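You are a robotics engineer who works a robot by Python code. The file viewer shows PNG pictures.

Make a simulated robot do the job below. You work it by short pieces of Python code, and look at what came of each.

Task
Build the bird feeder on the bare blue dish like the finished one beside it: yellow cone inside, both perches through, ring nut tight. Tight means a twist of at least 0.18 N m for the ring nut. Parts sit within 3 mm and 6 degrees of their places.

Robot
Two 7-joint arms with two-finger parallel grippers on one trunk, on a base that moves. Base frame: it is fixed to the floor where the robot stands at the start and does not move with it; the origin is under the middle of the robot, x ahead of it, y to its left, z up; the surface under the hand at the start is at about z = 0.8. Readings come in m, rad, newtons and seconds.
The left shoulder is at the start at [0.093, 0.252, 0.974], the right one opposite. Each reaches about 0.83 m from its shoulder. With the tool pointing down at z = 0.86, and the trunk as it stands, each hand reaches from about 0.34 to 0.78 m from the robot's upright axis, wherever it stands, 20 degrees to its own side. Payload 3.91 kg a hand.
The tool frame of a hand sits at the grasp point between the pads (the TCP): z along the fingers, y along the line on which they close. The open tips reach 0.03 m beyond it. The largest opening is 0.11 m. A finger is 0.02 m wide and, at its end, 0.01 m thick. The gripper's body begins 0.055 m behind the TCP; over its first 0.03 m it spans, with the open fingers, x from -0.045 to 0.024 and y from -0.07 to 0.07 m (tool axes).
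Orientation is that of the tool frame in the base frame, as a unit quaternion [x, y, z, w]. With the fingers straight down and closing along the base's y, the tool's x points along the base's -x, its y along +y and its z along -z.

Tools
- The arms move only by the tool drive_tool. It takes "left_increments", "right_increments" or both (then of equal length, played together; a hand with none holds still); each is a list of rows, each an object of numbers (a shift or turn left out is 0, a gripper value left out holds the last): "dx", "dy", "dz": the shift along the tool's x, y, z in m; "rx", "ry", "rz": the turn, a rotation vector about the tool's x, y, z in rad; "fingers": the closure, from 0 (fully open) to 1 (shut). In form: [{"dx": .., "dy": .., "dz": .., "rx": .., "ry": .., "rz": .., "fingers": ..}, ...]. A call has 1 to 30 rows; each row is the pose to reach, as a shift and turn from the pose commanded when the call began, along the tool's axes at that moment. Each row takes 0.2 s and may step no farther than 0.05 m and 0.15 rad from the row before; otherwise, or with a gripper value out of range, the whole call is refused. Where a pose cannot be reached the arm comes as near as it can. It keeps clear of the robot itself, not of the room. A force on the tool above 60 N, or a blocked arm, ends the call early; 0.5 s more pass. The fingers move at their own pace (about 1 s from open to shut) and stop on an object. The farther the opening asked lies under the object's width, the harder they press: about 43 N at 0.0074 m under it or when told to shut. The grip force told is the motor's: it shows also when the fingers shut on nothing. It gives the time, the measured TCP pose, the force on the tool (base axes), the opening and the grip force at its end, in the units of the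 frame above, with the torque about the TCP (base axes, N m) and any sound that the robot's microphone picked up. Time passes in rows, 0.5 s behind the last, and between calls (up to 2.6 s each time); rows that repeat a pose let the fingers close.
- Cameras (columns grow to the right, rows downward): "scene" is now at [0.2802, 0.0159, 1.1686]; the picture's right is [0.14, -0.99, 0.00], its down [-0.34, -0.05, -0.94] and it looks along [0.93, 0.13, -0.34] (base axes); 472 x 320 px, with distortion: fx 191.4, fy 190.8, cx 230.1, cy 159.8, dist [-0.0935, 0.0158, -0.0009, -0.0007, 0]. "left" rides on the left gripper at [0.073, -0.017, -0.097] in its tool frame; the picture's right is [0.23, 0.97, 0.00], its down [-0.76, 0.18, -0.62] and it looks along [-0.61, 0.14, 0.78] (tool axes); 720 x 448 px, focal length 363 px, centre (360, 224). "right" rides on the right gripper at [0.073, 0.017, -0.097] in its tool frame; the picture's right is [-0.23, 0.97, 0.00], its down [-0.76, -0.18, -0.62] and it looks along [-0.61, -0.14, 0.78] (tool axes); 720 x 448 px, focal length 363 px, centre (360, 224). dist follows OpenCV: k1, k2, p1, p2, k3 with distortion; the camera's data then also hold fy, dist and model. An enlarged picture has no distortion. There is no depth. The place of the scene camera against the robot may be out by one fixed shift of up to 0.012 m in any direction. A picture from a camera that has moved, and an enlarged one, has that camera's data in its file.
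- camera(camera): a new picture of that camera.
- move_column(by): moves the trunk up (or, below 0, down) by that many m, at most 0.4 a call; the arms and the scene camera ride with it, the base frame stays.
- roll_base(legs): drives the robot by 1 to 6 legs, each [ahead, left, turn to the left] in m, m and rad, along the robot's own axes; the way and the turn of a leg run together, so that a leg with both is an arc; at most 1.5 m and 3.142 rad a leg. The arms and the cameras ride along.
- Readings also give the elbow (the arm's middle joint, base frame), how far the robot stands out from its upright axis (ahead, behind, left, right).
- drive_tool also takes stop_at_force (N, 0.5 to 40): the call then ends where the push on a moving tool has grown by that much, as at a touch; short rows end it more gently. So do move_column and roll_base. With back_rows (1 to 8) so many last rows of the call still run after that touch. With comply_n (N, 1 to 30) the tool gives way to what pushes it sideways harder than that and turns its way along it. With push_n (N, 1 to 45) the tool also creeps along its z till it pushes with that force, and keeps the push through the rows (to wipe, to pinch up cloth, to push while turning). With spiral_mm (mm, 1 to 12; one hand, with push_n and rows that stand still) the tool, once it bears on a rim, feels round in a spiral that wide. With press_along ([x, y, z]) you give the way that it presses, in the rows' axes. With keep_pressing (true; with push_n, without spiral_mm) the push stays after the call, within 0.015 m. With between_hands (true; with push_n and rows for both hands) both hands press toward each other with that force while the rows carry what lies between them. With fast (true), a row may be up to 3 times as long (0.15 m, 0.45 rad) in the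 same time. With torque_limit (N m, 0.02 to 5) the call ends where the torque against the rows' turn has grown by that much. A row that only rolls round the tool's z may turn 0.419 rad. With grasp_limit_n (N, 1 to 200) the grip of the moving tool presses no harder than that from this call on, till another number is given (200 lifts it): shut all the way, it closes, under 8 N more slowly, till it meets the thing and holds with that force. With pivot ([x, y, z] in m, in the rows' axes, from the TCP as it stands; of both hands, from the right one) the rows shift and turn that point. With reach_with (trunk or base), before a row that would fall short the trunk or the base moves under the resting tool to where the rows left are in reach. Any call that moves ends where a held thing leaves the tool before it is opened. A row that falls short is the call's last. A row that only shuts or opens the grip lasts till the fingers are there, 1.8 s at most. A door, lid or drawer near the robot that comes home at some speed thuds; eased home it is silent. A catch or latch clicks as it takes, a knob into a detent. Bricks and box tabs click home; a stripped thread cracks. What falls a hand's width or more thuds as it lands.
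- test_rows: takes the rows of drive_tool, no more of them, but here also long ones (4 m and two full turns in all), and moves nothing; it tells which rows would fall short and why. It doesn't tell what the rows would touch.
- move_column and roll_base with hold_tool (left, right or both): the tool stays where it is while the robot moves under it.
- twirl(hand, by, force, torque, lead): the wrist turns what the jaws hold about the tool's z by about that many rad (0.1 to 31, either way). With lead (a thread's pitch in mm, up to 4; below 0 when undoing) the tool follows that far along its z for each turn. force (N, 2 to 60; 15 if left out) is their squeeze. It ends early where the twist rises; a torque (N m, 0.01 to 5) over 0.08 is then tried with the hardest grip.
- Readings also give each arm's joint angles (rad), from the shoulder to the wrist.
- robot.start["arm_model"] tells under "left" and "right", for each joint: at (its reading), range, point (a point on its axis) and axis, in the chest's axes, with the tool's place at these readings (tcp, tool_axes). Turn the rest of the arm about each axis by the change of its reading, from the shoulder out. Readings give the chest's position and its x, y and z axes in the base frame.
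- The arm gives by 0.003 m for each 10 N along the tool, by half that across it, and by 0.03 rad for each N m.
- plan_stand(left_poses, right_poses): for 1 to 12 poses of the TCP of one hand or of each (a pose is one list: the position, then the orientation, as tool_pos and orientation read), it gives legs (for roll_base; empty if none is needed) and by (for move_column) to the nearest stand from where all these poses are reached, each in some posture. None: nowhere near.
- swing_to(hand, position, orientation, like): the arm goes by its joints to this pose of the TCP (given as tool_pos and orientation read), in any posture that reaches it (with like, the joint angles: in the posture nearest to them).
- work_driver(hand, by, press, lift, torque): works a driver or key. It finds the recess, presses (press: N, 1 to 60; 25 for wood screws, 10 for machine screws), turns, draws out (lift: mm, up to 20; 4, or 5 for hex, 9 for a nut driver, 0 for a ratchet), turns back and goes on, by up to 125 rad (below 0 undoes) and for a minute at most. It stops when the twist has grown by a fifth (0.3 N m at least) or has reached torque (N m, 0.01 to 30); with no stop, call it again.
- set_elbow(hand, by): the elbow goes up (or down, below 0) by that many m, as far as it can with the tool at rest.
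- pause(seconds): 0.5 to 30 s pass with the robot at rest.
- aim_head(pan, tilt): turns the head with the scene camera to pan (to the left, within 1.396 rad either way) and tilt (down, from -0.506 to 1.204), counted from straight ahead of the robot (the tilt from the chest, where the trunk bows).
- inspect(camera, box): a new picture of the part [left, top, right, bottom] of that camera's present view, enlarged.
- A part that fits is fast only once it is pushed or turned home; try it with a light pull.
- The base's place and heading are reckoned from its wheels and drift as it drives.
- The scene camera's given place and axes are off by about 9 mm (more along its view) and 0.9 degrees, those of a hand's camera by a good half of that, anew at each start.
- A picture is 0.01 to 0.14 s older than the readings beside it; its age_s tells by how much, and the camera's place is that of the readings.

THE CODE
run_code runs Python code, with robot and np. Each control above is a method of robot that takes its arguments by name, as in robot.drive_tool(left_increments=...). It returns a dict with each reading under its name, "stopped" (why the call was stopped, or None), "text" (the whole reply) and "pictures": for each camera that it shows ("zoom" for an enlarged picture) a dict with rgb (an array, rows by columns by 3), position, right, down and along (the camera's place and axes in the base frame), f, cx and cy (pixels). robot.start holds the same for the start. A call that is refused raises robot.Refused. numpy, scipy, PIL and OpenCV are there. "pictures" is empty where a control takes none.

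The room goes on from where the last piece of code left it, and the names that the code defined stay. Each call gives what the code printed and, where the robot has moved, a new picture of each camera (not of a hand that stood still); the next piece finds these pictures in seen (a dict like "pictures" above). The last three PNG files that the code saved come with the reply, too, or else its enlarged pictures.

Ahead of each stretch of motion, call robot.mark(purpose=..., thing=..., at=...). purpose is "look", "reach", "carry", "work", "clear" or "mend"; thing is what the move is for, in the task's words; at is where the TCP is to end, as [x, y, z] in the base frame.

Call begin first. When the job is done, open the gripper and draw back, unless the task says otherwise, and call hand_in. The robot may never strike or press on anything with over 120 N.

Request:
begin()

```text
The code runs in /workdir/runs/start0.
time_s: 0.0
left_tool_pos: [0.444, 0.2949, 1.1294]
left_orientation: [0.001, 1.0, 0.0, 0.0]
left_wrist_force: [0.1, 0.5, -0.5]
left_wrist_torque: [-0.02, 0.0, 0.02]
left_opening: 0.11
left_grip_force: 0.0
left_joint angles: [0.358, 2.457, 0.792, 1.571, 2.438, -1.803, 0.602]
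left_elbow: [0.1898, 0.4467, 1.229]
right_tool_pos: [0.4284, -0.0493, 1.1497]
right_orientation: [0.0, 1.0, 0.001, 0.0]
right_wrist_force: [-0.2, 0.3, 0.3]
right_wrist_torque: [-0.02, -0.03, 0.02]
right_opening: 0.1101
right_grip_force: 0.0
right_joint angles: [2.934, 0.25, -1.391, 1.351, -0.911, 2.011, -1.822]
right_elbow: [0.3378, -0.3035, 1.1967]
trunk travel left (down, up): [-0.232, 0.282]
robot x, y, heading: [-0.002, 0.0006, 0.001]
stands out: [0.496, 0.322, 0.527, 0.377]
chest position: [0.0772, 0.0007, 0.9857]
chest axes: [[0.7969, 0.0, -0.6041], [0.0, 1.0, 0.0], [0.6041, 0.0, 0.7969]]
head pan, tilt: [0.136, 0.351]
at 0 s; pictures: scene, right, left
```

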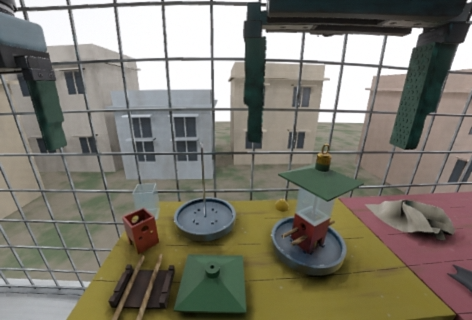

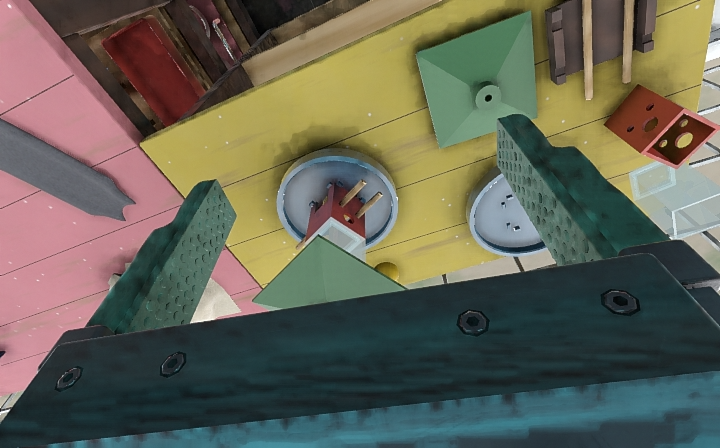

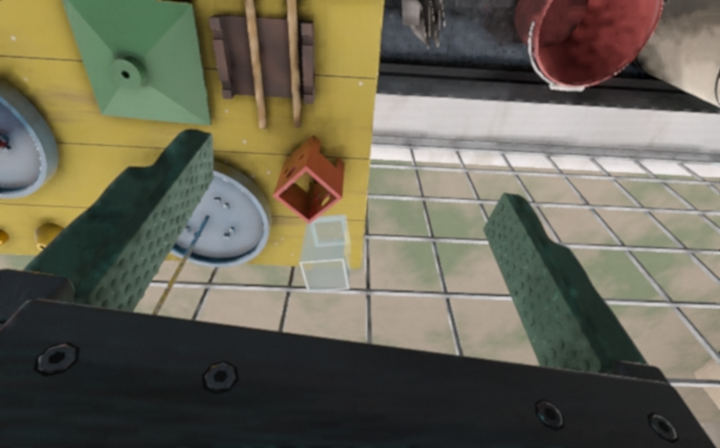

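```python
from PIL import Image
import json
print(robot.start.keys())
for k,p in robot.start['pictures'].items():
    print(k,{a:(b if a!='rgb' else b.shape) for a,b in p.items()})
print(robot.start['arm_model'])
def zoom(cam,box,name):
    r=robot.inspect(camera=cam,box=box)
    p=r['pictures']['zoom']
    Image.fromarray(p['rgb']).save(name)
    return p
z1=zoom('scene',[255,135,375,285],'z1.png')
z2=zoom('scene',[100,135,250,260],'z2.png')
z3=zoom('scene',[100,235,260,320],'z3.png')
print({a:(b if a!='rgb' else b.shape) for a,b in z1.items()})
```

```text
dict_keys(['stopped', 'text', 'time_s', 'left_tool_pos', 'left_orientation', 'left_wrist_force', 'left_wrist_torque', 'left_opening', 'left_grip_force', 'left_joint angles', 'left_elbow', 'right_tool_pos', 'right_orientation', 'right_wrist_force', 'right_wrist_torque', 'right_opening', 'right_grip_force', 'right_joint angles', 'right_elbow', 'trunk travel left (down, up)', 'robot x, y, heading', 'stands out', 'chest position', 'chest axes', 'head pan, tilt', 'pictures', 'arm_model'])
scene {'position': array([0.2802, 0.0159, 1.1686]), 'right': array([ 0.1365, -0.9906,  0.    ]), 'down': array([-0.3397, -0.0468, -0.9394]), 'along': array([ 0.9306,  0.1282, -0.3429]), 'f': 191.4, 'cx': 230.1, 'cy': 159.8, 'fy': 190.8, 'dist': array([-0.0935,  0.0158, -0.0009, -0.0007,  0.    ]), 'model': 'radial', 'age_s': 0.021, 'rgb': (320, 472, 3)}
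right {'position': array([ 0.356 , -0.0327,  1.248 ]), 'right': array([2.272e-01, 9.738e-01, 6.000e-04]), 'down': array([ 0.7613, -0.1781,  0.6235]), 'along': array([ 0.6073, -0.1412, -0.7818]), 'f': 363.2, 'cx': 360.0, 'cy': 224.0, 'age_s': 0.038, 'rgb': (448, 720, 3)}
left {'position': array([0.3708, 0.277 , 1.2274]), 'right': array([-0.2277,  0.9737, -0.0017]), 'down': array([0.761 , 0.1791, 0.6236]), 'along': array([ 0.6075,  0.1407, -0.7818]), 'f': 363.2, 'cx': 360.0, 'cy': 224.0, 'age_s': 0.033, 'rgb': (448, 720, 3)}
{'left': {'at': [0.35709, 2.45725, 0.79238, 1.57045, 2.4377, -1.80223, 0.60249], 'range': [[-1.15192, 2.96706], [-0.40143, 2.56563], [-2.56563, 2.56563], [0.03491, 2.51327], [-2.86234, 2.86234], [-2.00713, 2.00713], [-3.00197, 3.00197]], 'point': [[0.02, 0.182, 0.0], [0.02, 0.252, 0.0], [-0.007, 0.3151, 0.0725], [-0.0551, 0.4458, 0.2616], [-0.014, 0.4106, 0.349], [0.0905, 0.2954, 0.4884], [0.1237, 0.2954, 0.4446]], 'axis': [[0.0, -1.0, 0.0], [0.9369, 0.0, 0.3495], [0.2708, -0.6322, -0.7259], [0.8223, 0.544, -0.167], [-0.5004, 0.5515, -0.6674], [-0.4515, -0.824, -0.3423], [-0.6042, 0.0, 0.7968]], 'slides': [False, False, False, False, False, False, False], 'tcp': [0.2053, 0.2954, 0.337], 'tool_axes': [[-0.7968, -0.0001, -0.6042], [-0.0001, 1.0, -0.0001], [0.6042, 0.0, -0.7968]]}, 'right': {'at': [2.9332, 0.24906, -1.39085, 1.35106, -0.91106, 2.00992, -1.8216], 'range': [[-1.15192, 2.96706], [-0.40143, 2.56563], [-2.56563, 2.56563], [0.03491, 2.51327], [-2.86234, 2.86234], [-2.00713, 2.00713], [-3.00197, 3.00197]], 'point': [[0.02, -0.182, 0.0], [0.02, -0.252, 0.0], [0.04, -0.2766, 0.0947], [0.083, -0.3054, 0.3238], [0.0819, -0.2327, 0.3964], [0.0656, -0.0495, 0.4955], [0.0988, -0.0495, 0.4517]], 'axis': [[0.0, -1.0, 0.0], [0.9784, 0.0, -0.2068], [0.2004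, -0.2464, 0.9482], [-0.9717, -0.1735, 0.1603], [-0.0783, 0.8768, 0.4743], [-0.7717, 0.2479, -0.5857], [0.6046, 0.0, -0.7966]], 'slides': [False, False, False, False, False, False, False], 'tcp': [0.1804, -0.0495, 0.3441], 'tool_axes': [[-0.7966, -0.0003, -0.6046], [-0.0002, 1.0, -0.0002], [0.6046, 0.0, -0.7966]]}}
{'position': array([0.2802, 0.0159, 1.1686]), 'right': array([ 0.1365, -0.9906,  0.    ]), 'down': array([-0.3397, -0.0468, -0.9394]), 'along': array([ 0.9306,  0.1282, -0.3429]), 'f': 370.0, 'cx': 57.1, 'cy': 50.6, 'age_s': 0.021, 'rgb': (319, 472, 3)}
at 0 s; pictures: z1.png, z2.png, z3.png
```

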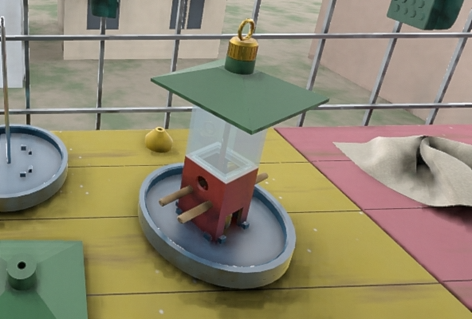

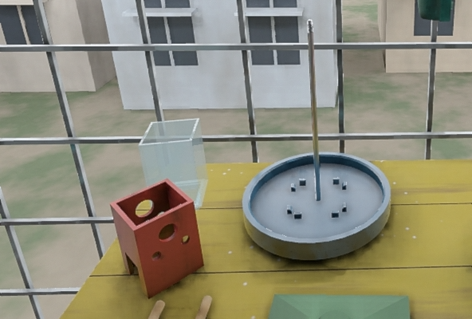

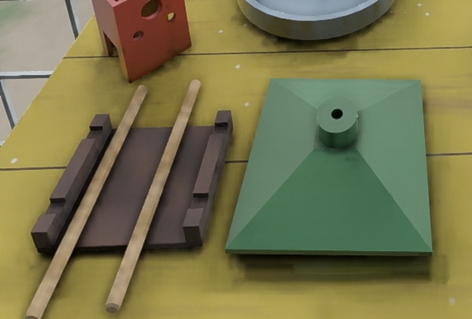

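```python
def zoom(cam,box,name,scale=2):
    r=robot.inspect(camera=cam,box=box)
    p=r['pictures']['zoom']
    im=Image.fromarray(p['rgb'])
    if scale!=1: im=im.resize((im.width*scale,im.height*scale),Image.BICUBIC)
    im.save(name)
    return p
z1=zoom('scene',[275,200,355,280],'z1.png')
z2=zoom('scene',[275,135,365,205],'z2.png')
z3=zoom('right',[240,130,440,310],'z3.png',1)
```

```text
at 0 s; pictures: z1.png, z2.png, z3.png
```

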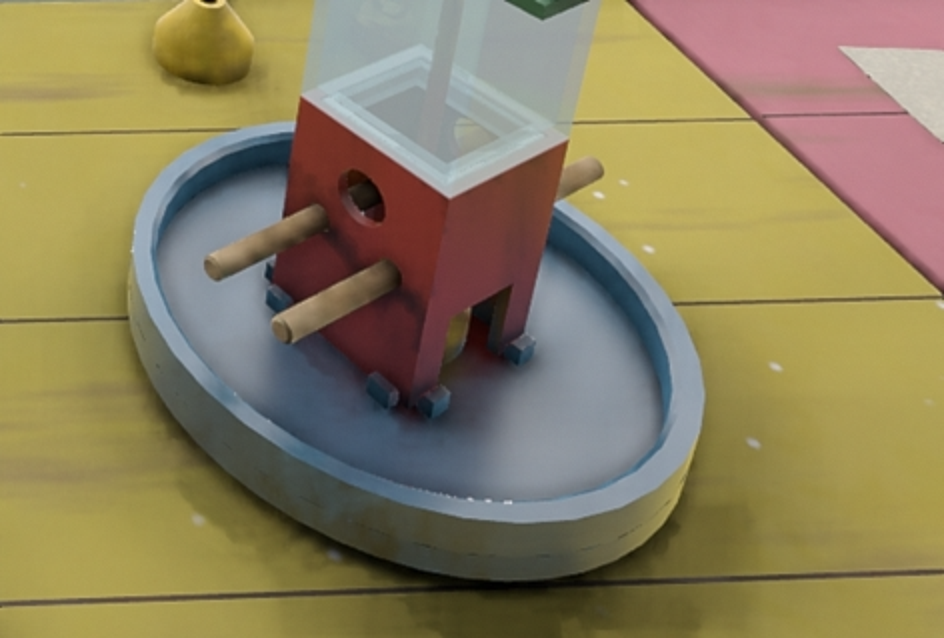

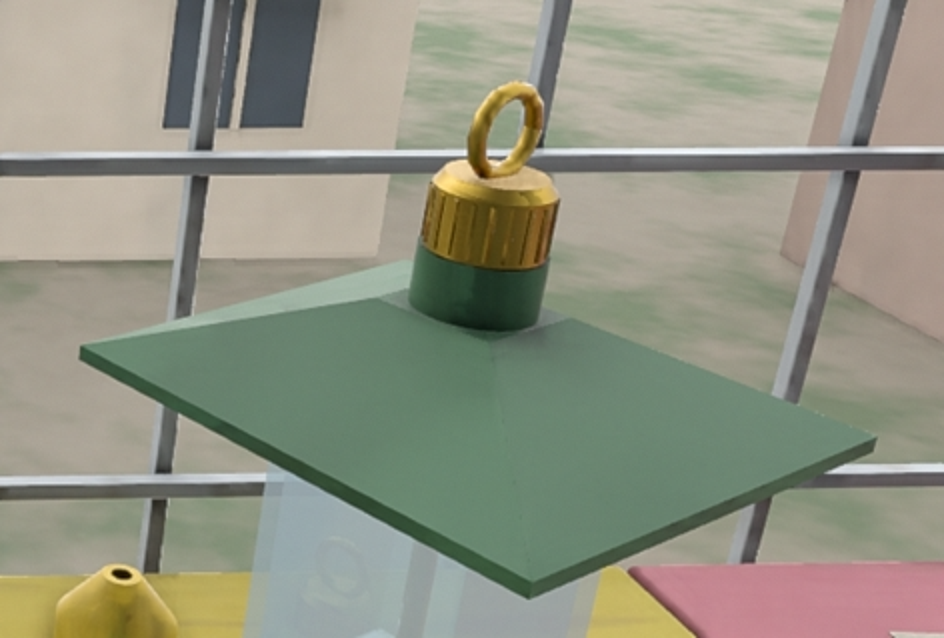

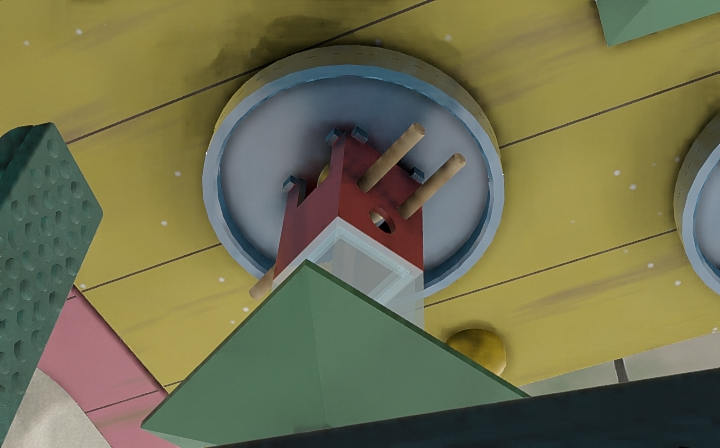

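```python
z4=zoom('left',[0,160,150,280],'z1.png',1)
z5=zoom('left',[160,120,380,300],'z2.png',1)
z6=zoom('right',[580,60,720,250],'z3.png',1)
```

```text
at 0 s; pictures: z1.png, z2.png, z3.png
```

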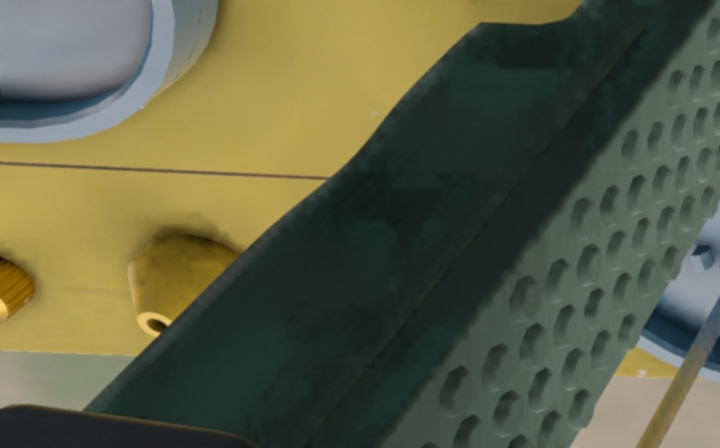

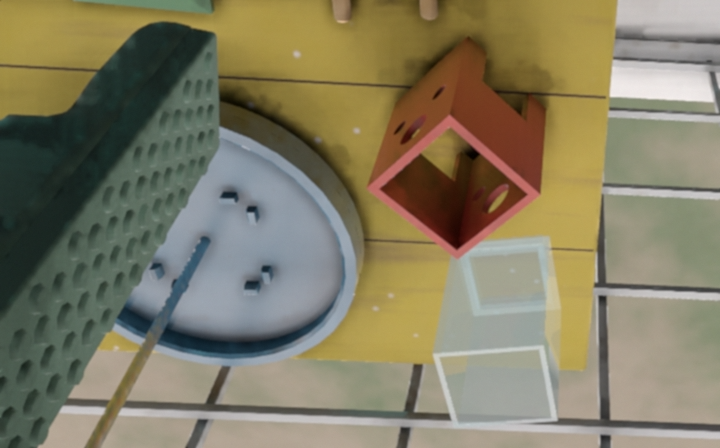

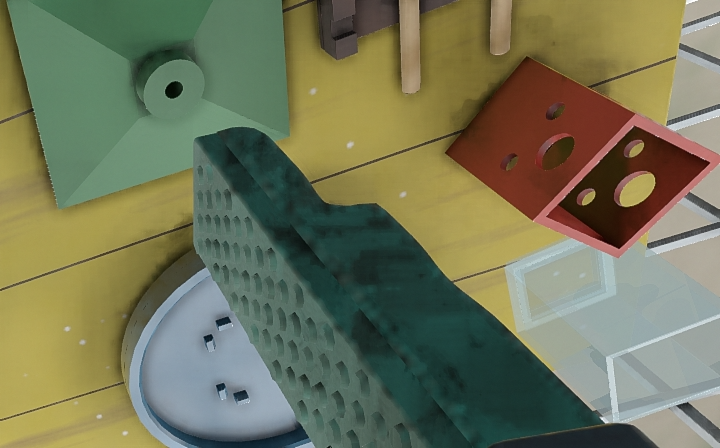

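```python
import cv2, pickle
from scipy.spatial.transform import Rotation as Rot
from PIL import ImageDraw
P={}
state=dict(robot.start)
def unit(v): v=np.asarray(v,float); return v/np.linalg.norm(v)
def ray(p,u,v):
    fy=p.get('fy',p['f'])
    if 'dist' in p:
        K=np.array([[p['f'],0,p['cx']],[0,fy,p['cy']],[0,0,1]])
        x,y=cv2.undistortPoints(np.array([[[u,v]]],float),K,np.array(p['dist']))[0,0]
    else: x,y=(u-p['cx'])/p['f'],(v-p['cy'])/fy
    return np.array(p['position']),unit(x*p['right']+y*p['down']+p['along'])
def onz(p,u,v,z):
    o,d=ray(p,u,v); return o+d*(z-o[2])/d[2]
def proj(p,X):
    X=np.atleast_2d(X)-p['position']
    c=np.stack([X@p['right'],X@p['down'],X@p['along']],1)
    fy=p.get('fy',p['f'])
    if 'dist' in p:
        K=np.array([[p['f'],0,p['cx']],[0,fy,p['cy']],[0,0,1]])
        return cv2.projectPoints(c,np.zeros(3),np.zeros(3),K,np.array(p['dist']))[0][:,0]
    return np.stack([p['cx']+p['f']*c[:,0]/c[:,2],p['cy']+fy*c[:,1]/c[:,2]],1)
def tri(obs):
    A=np.zeros((3,3));b=np.zeros(3);rs=[]
    for p,u,v in obs:
        o,d=ray(p,u,v);M=np.eye(3)-np.outer(d,d);A+=M;b+=M@o;rs.append((o,M))
    X=np.linalg.solve(A,b)
    return X,[round(float(np.linalg.norm(M@(X-o)))*1000,2) for o,M in rs]
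def show(p,name,scale=1,grid=50,pts=None,lines=None,crop=None,gain=1.0):
    rgb=p['rgb']
    if gain!=1.0: rgb=(255*(rgb/255.0)**(1/gain)).astype(np.uint8)
    im=Image.fromarray(rgb)
    x0=y0=0
    if crop: im=im.crop(crop);x0,y0=crop[:2]
    W,H=im.size
    im=im.resize((int(W*scale),int(H*scale)),Image.BICUBIC)
    d=ImageDraw.Draw(im)
    T=lambda u,v:((u-x0+0.5)*scale-0.5,(v-y0+0.5)*scale-0.5)
    if grid:
        for u in range(0,1000,grid):
            for v in range(0,1000,grid):
                a,b=T(u,v); d.line([a-2,b,a+2,b],fill=(255,0,255));d.line([a,b-2,a,b+2],fill=(255,0,255))
            d.text((T(u,0)[0]+2,0),str(u),fill=(255,0,255)); d.text((0,T(0,u)[1]+2),str(u),fill=(255,0,255))
    if pts is not None:
        for u,v in proj(p,np.array(pts)):
            a,b=T(u,v); d.ellipse([a-2,b-2,a+2,b+2],outline=(0,255,255))
    if lines is not None:
        for L in lines:
            q=[T(u,v) for u,v in proj(p,np.array(L))]
            d.line(q,fill=(0,255,255))
    im.save(name)
def snap(key,cam,box=None):
    r=robot.inspect(camera=cam,box=[int(round(b)) for b in box]) if box is not None else robot.camera(camera=cam)
    p=dict(r['pictures']['zoom' if box is not None else cam])
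    p['cam']=cam
    p['state']={k:v for k,v in state.items() if k not in('pictures','text','arm_model')}
    P[key]=p
    return p
for c in ['scene','left','right']:
    snap('s0_'+c,c)
r=robot.camera(camera='scene'); print(r.keys())
show(snap('s0_dish','scene',[166,192,246,246]),'z1.png',2)
show(snap('s0_rod','scene',[166,135,246,189]),'z2.png',2)
show(snap('s0_red','scene',[100,202,180,256]),'z3.png',2)
```

```text
dict_keys(['stopped', 'text', 'taken', 'pictures'])
at 0 s; pictures: z1.png, z2.png, z3.png
```

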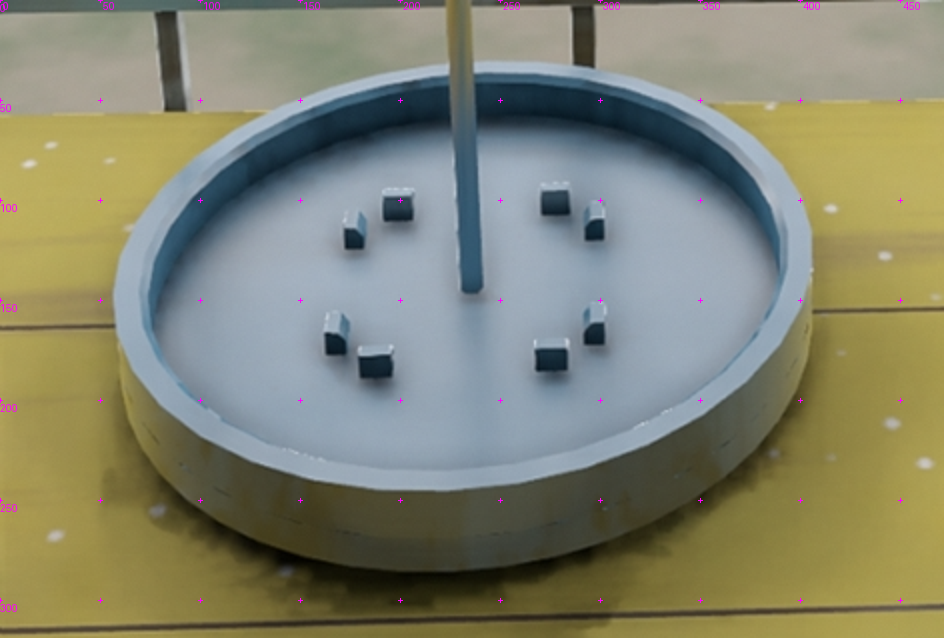

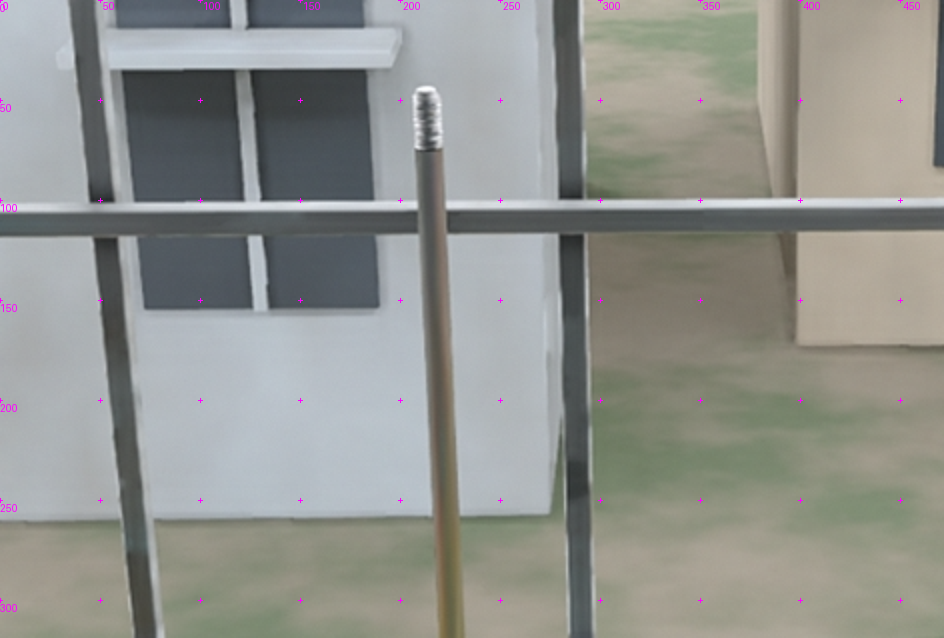

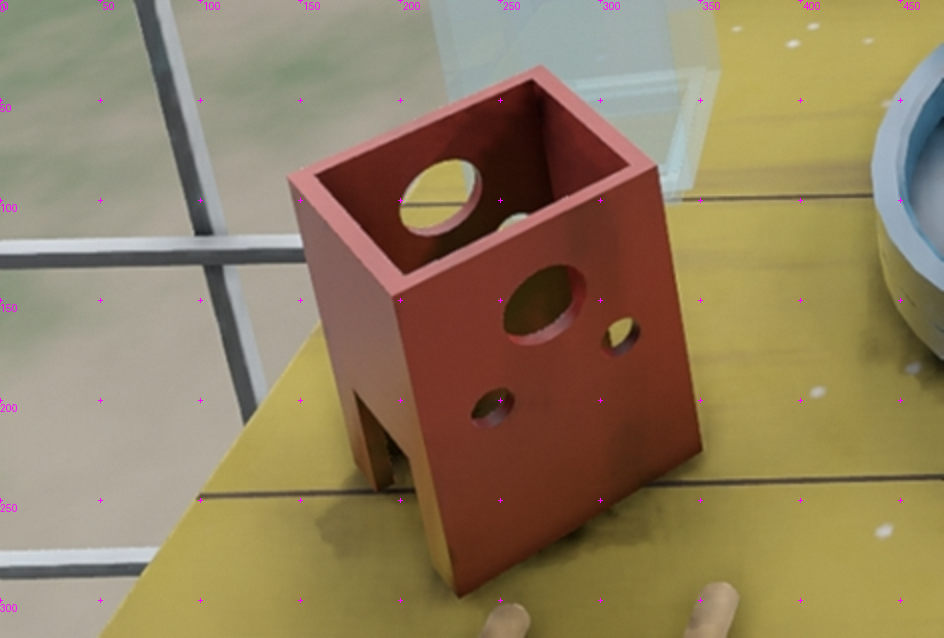

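```python
show(snap('l0_red','left',[240,132,390,226]),'z1.png',1.5)
show(snap('r0_red','right',[580,80,720,172]),'z2.png',1.5)
show(snap('l0_dish','left',[150,175,300,270]),'z3.png',1.5)
```

```text
at 0 s; pictures: z1.png, z2.png, z3.png
```

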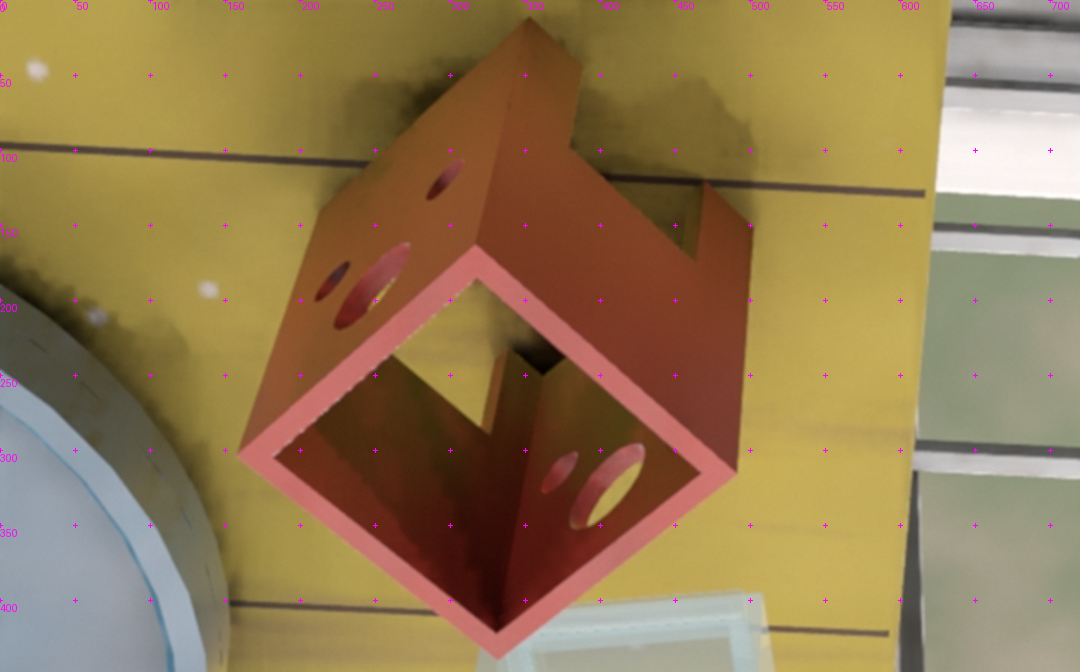

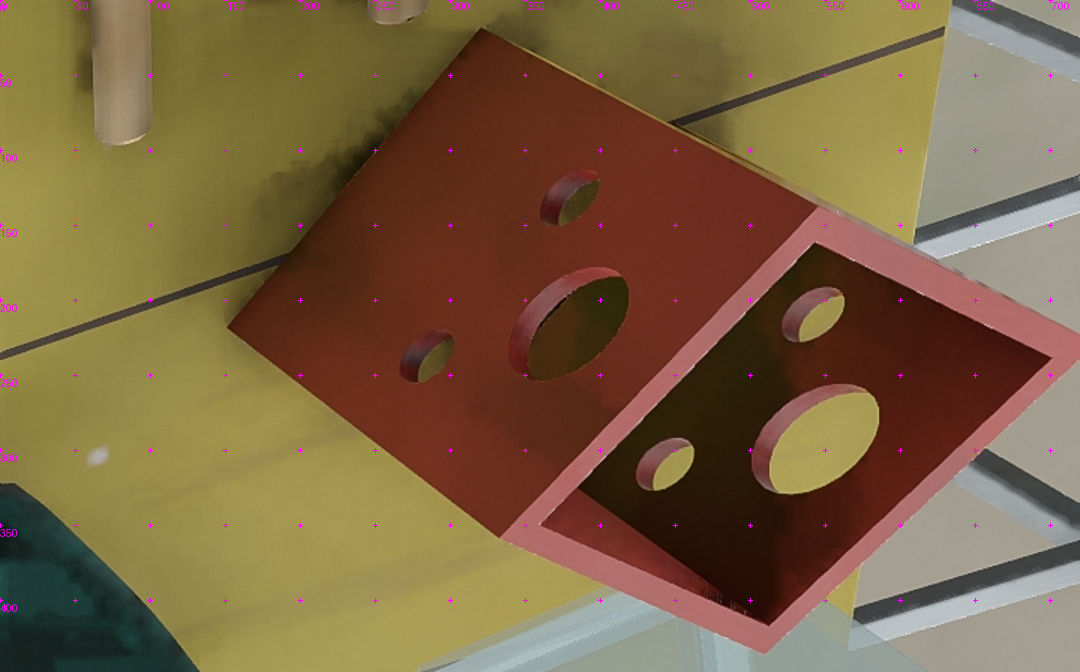

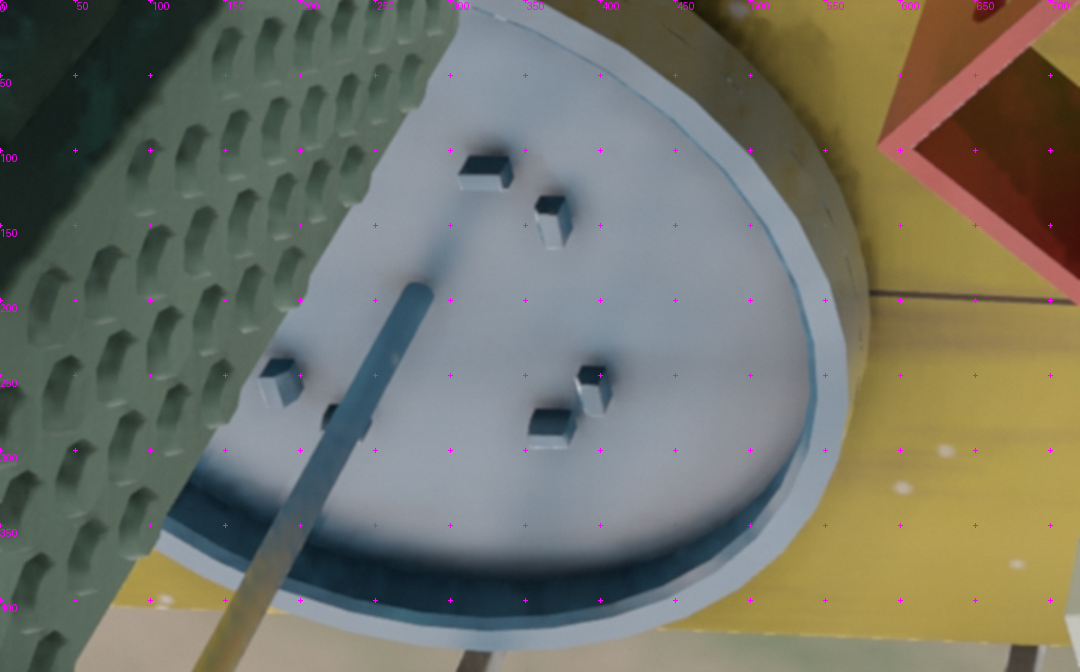

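```python
show(snap('l0_roof','left',[30,0,240,130]),'z1.png',1.5)
show(snap('r0_roof','right',[360,5,600,155]),'z2.png',1.5)
show(snap('s0_roof','scene',[160,250,260,318]),'z3.png',2)
```

```text
at 0 s; pictures: z1.png, z2.png, z3.png
```

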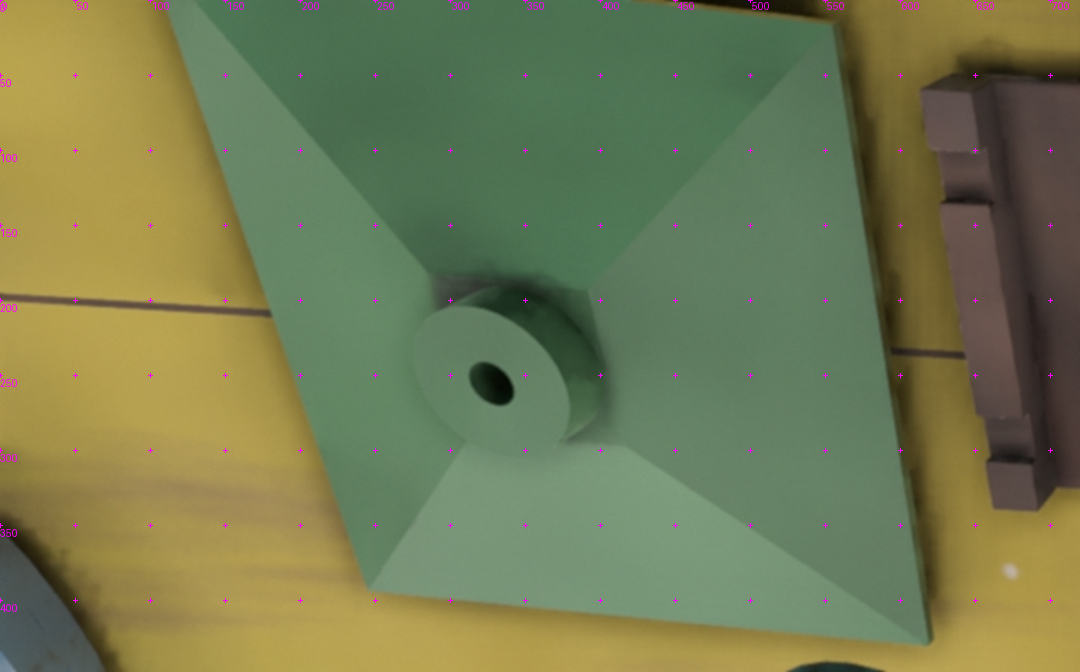

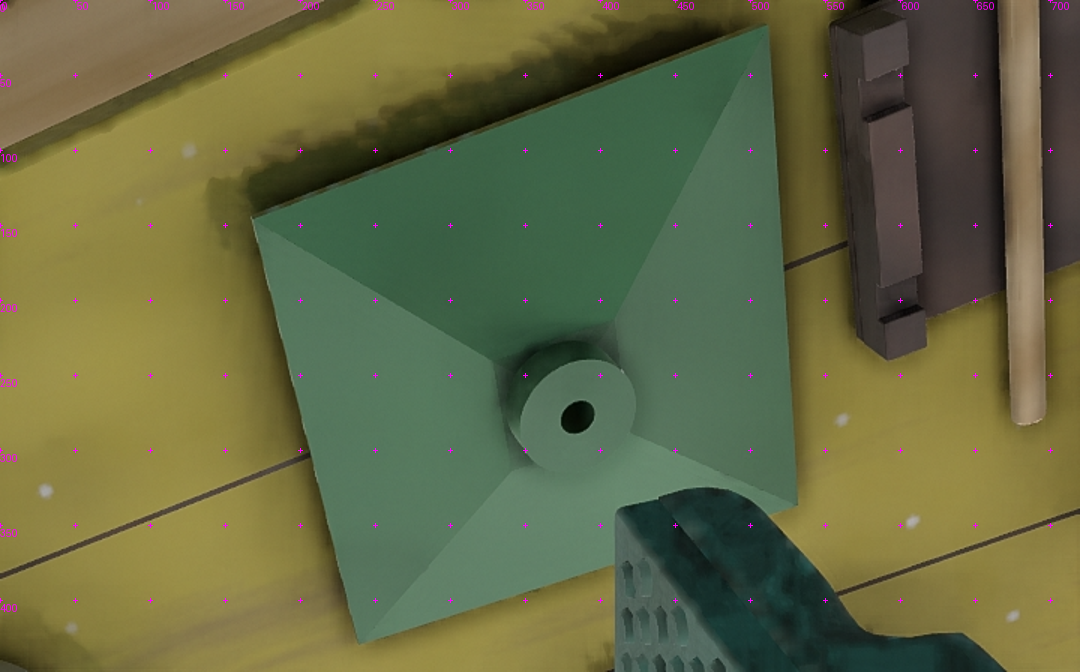

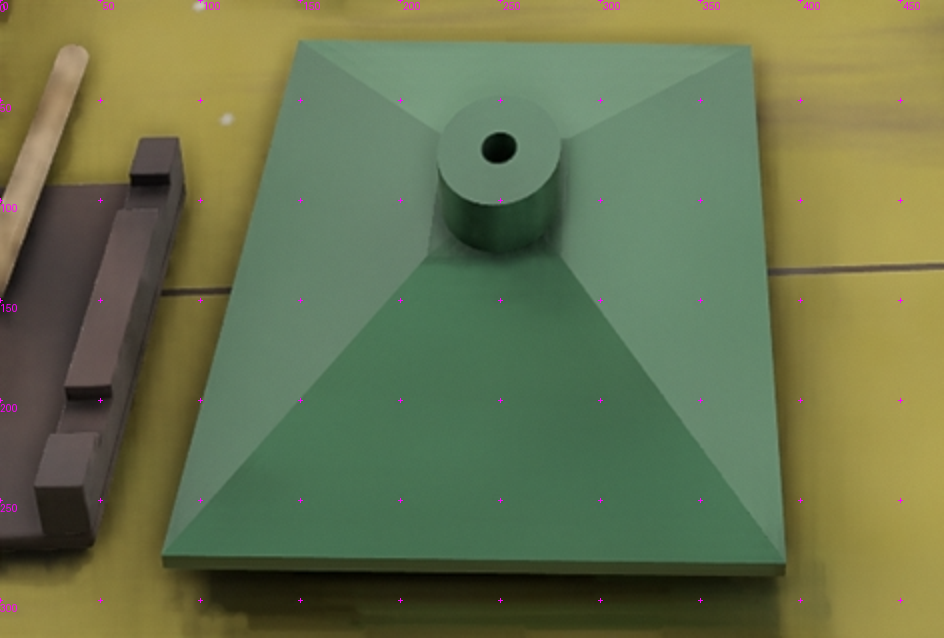

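```python
show(snap('l0_tube','left',[255,208,395,296]),'z1.png',1.5)
show(snap('r0_tube','right',[590,158,720,240]),'z2.png',1.5)
show(snap('s0_tube','scene',[105,175,185,229]),'z3.png',2)
```

```text
at 0 s; pictures: z1.png, z2.png, z3.png
```

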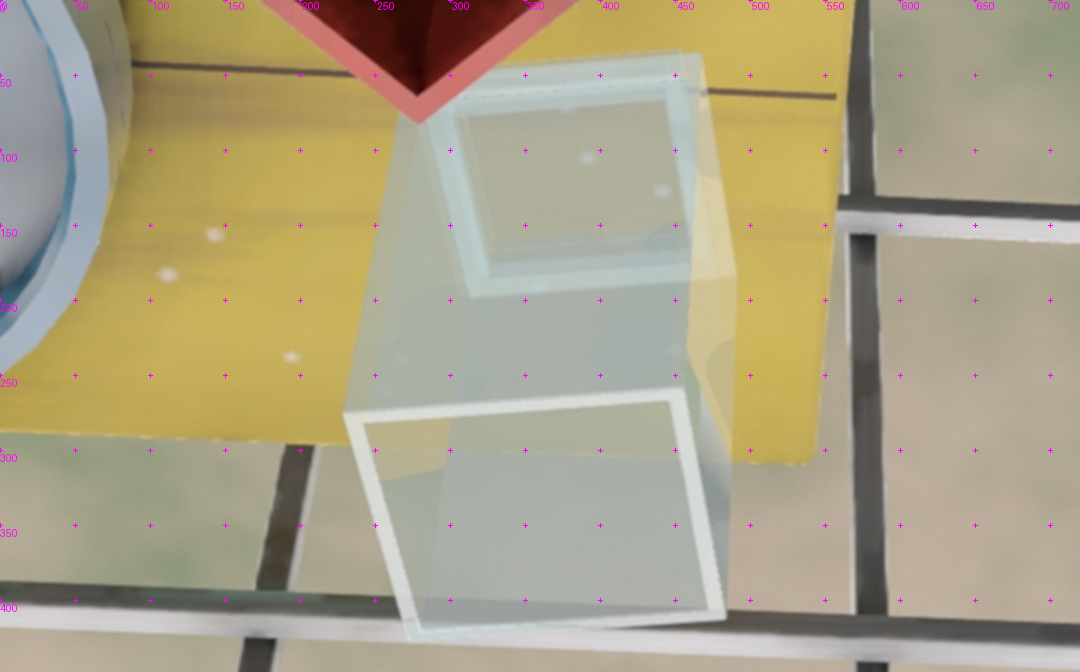

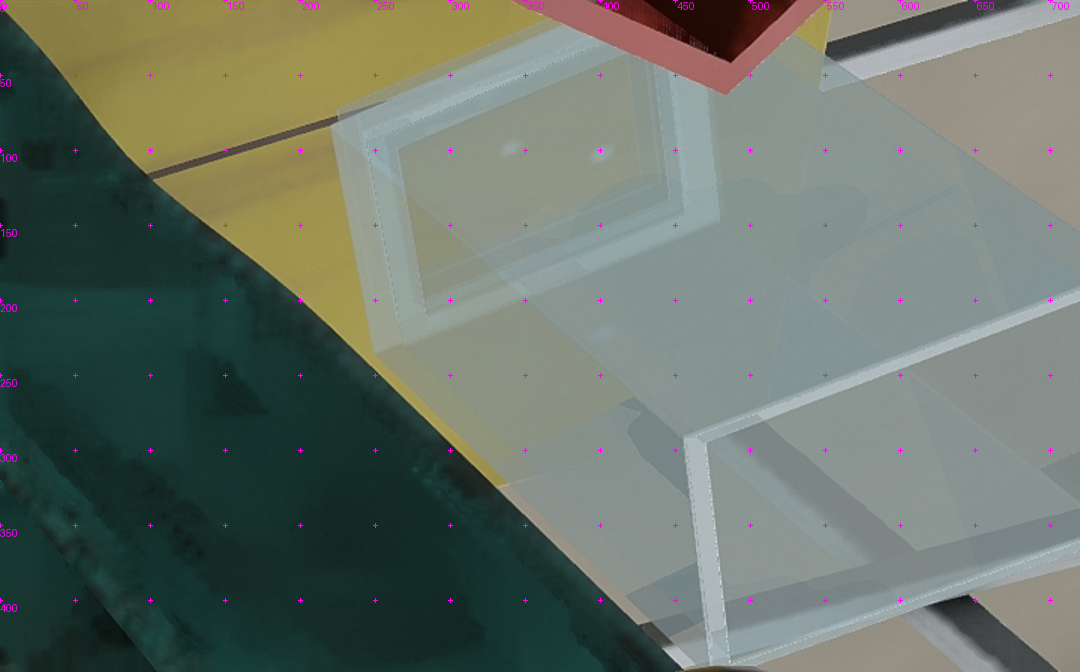

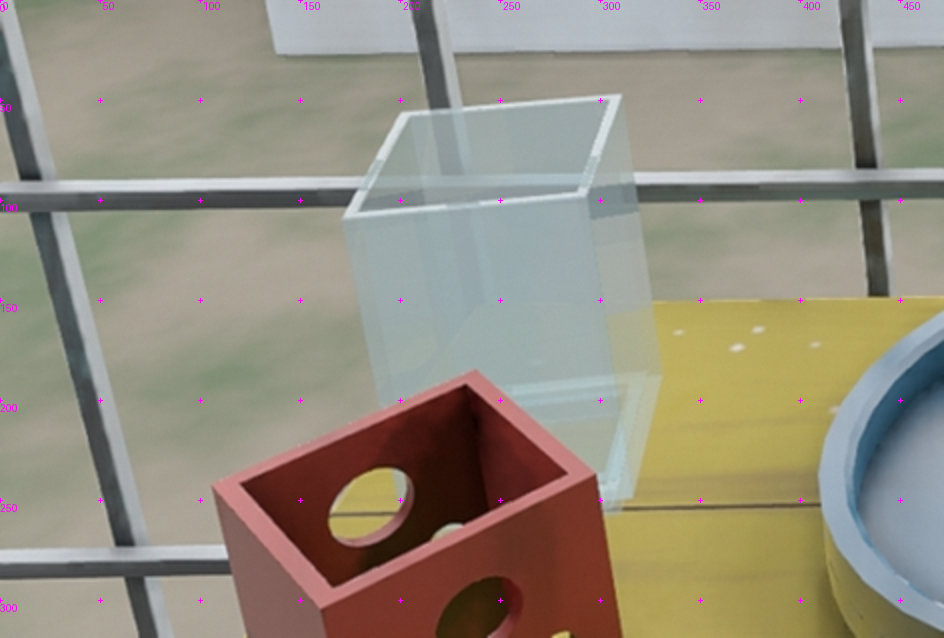

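```python
show(snap('r0_f1','right',[110,170,290,282]),'z1.png',1.5,gain=1.4)
show(snap('r0_f2','right',[450,105,630,217]),'z2.png',1.5,gain=1.4)
show(P['s0_right'],'z3.png',1.5,gain=1.4)
```

```text
at 0 s; pictures: z1.png, z2.png, z3.png
```

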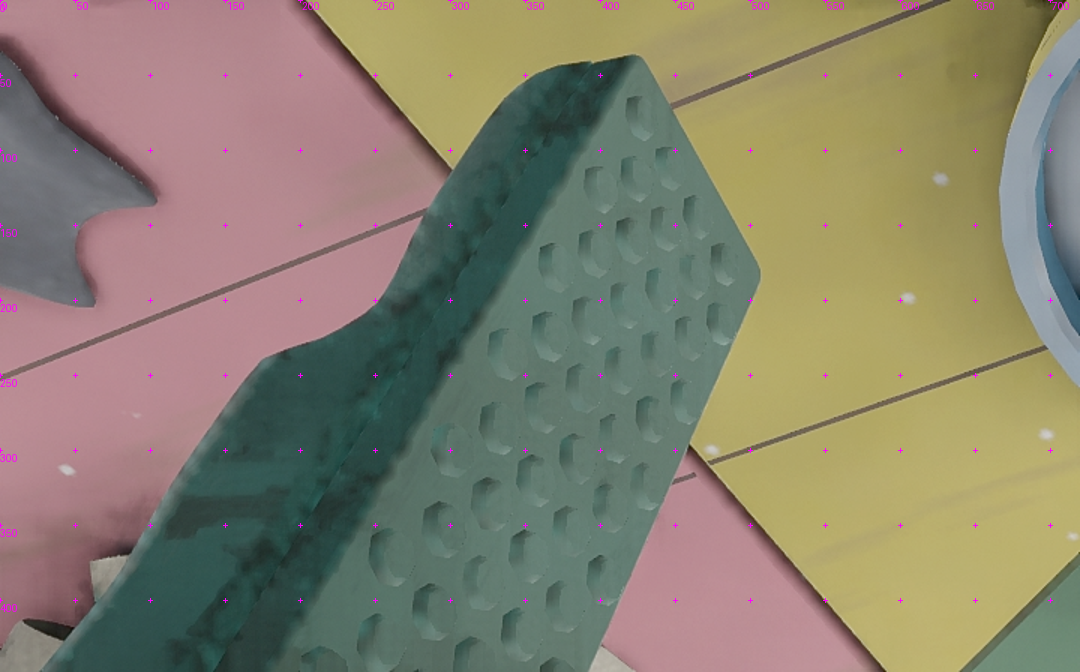

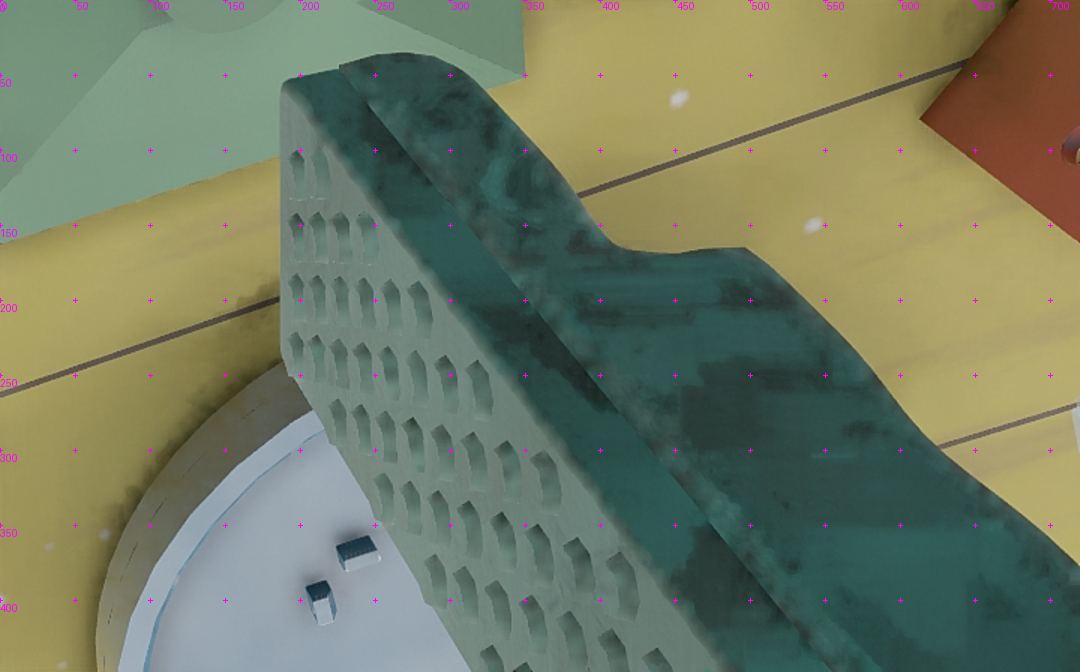

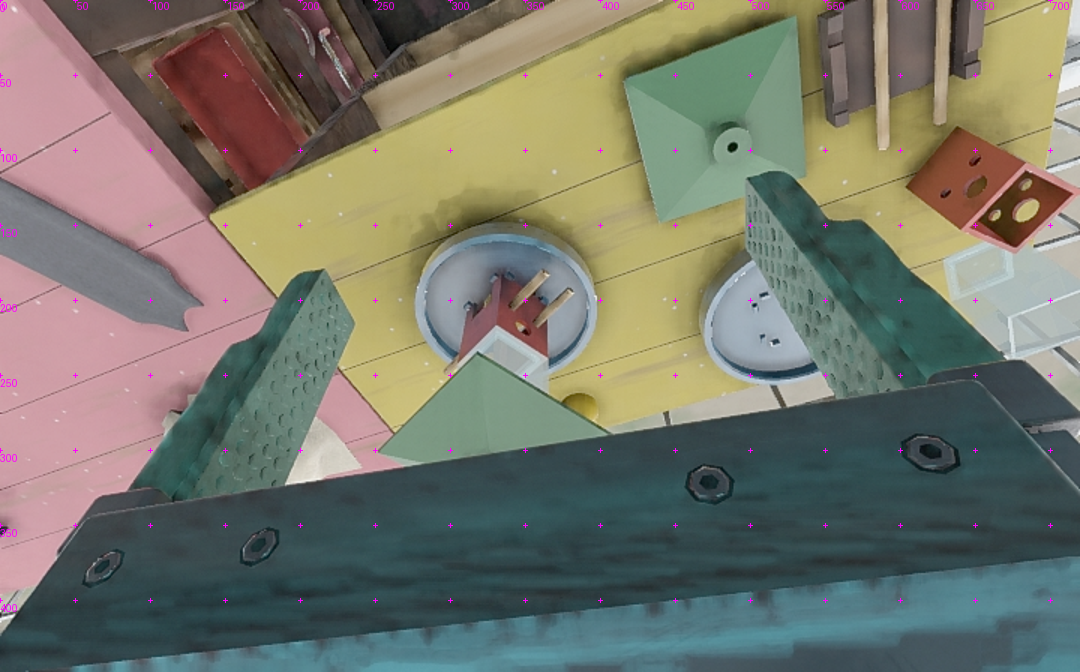

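```python
show(snap('l0_f1','left',[90,120,270,232]),'z1.png',1.5,gain=1.4)
show(snap('l0_f2','left',[440,185,620,297]),'z2.png',1.5,gain=1.4)
show(snap('s0_rf','scene',[230,0,472,160]),'z3.png',2,gain=1.4)
```

```text
at 0 s; pictures: z1.png, z2.png, z3.png
```

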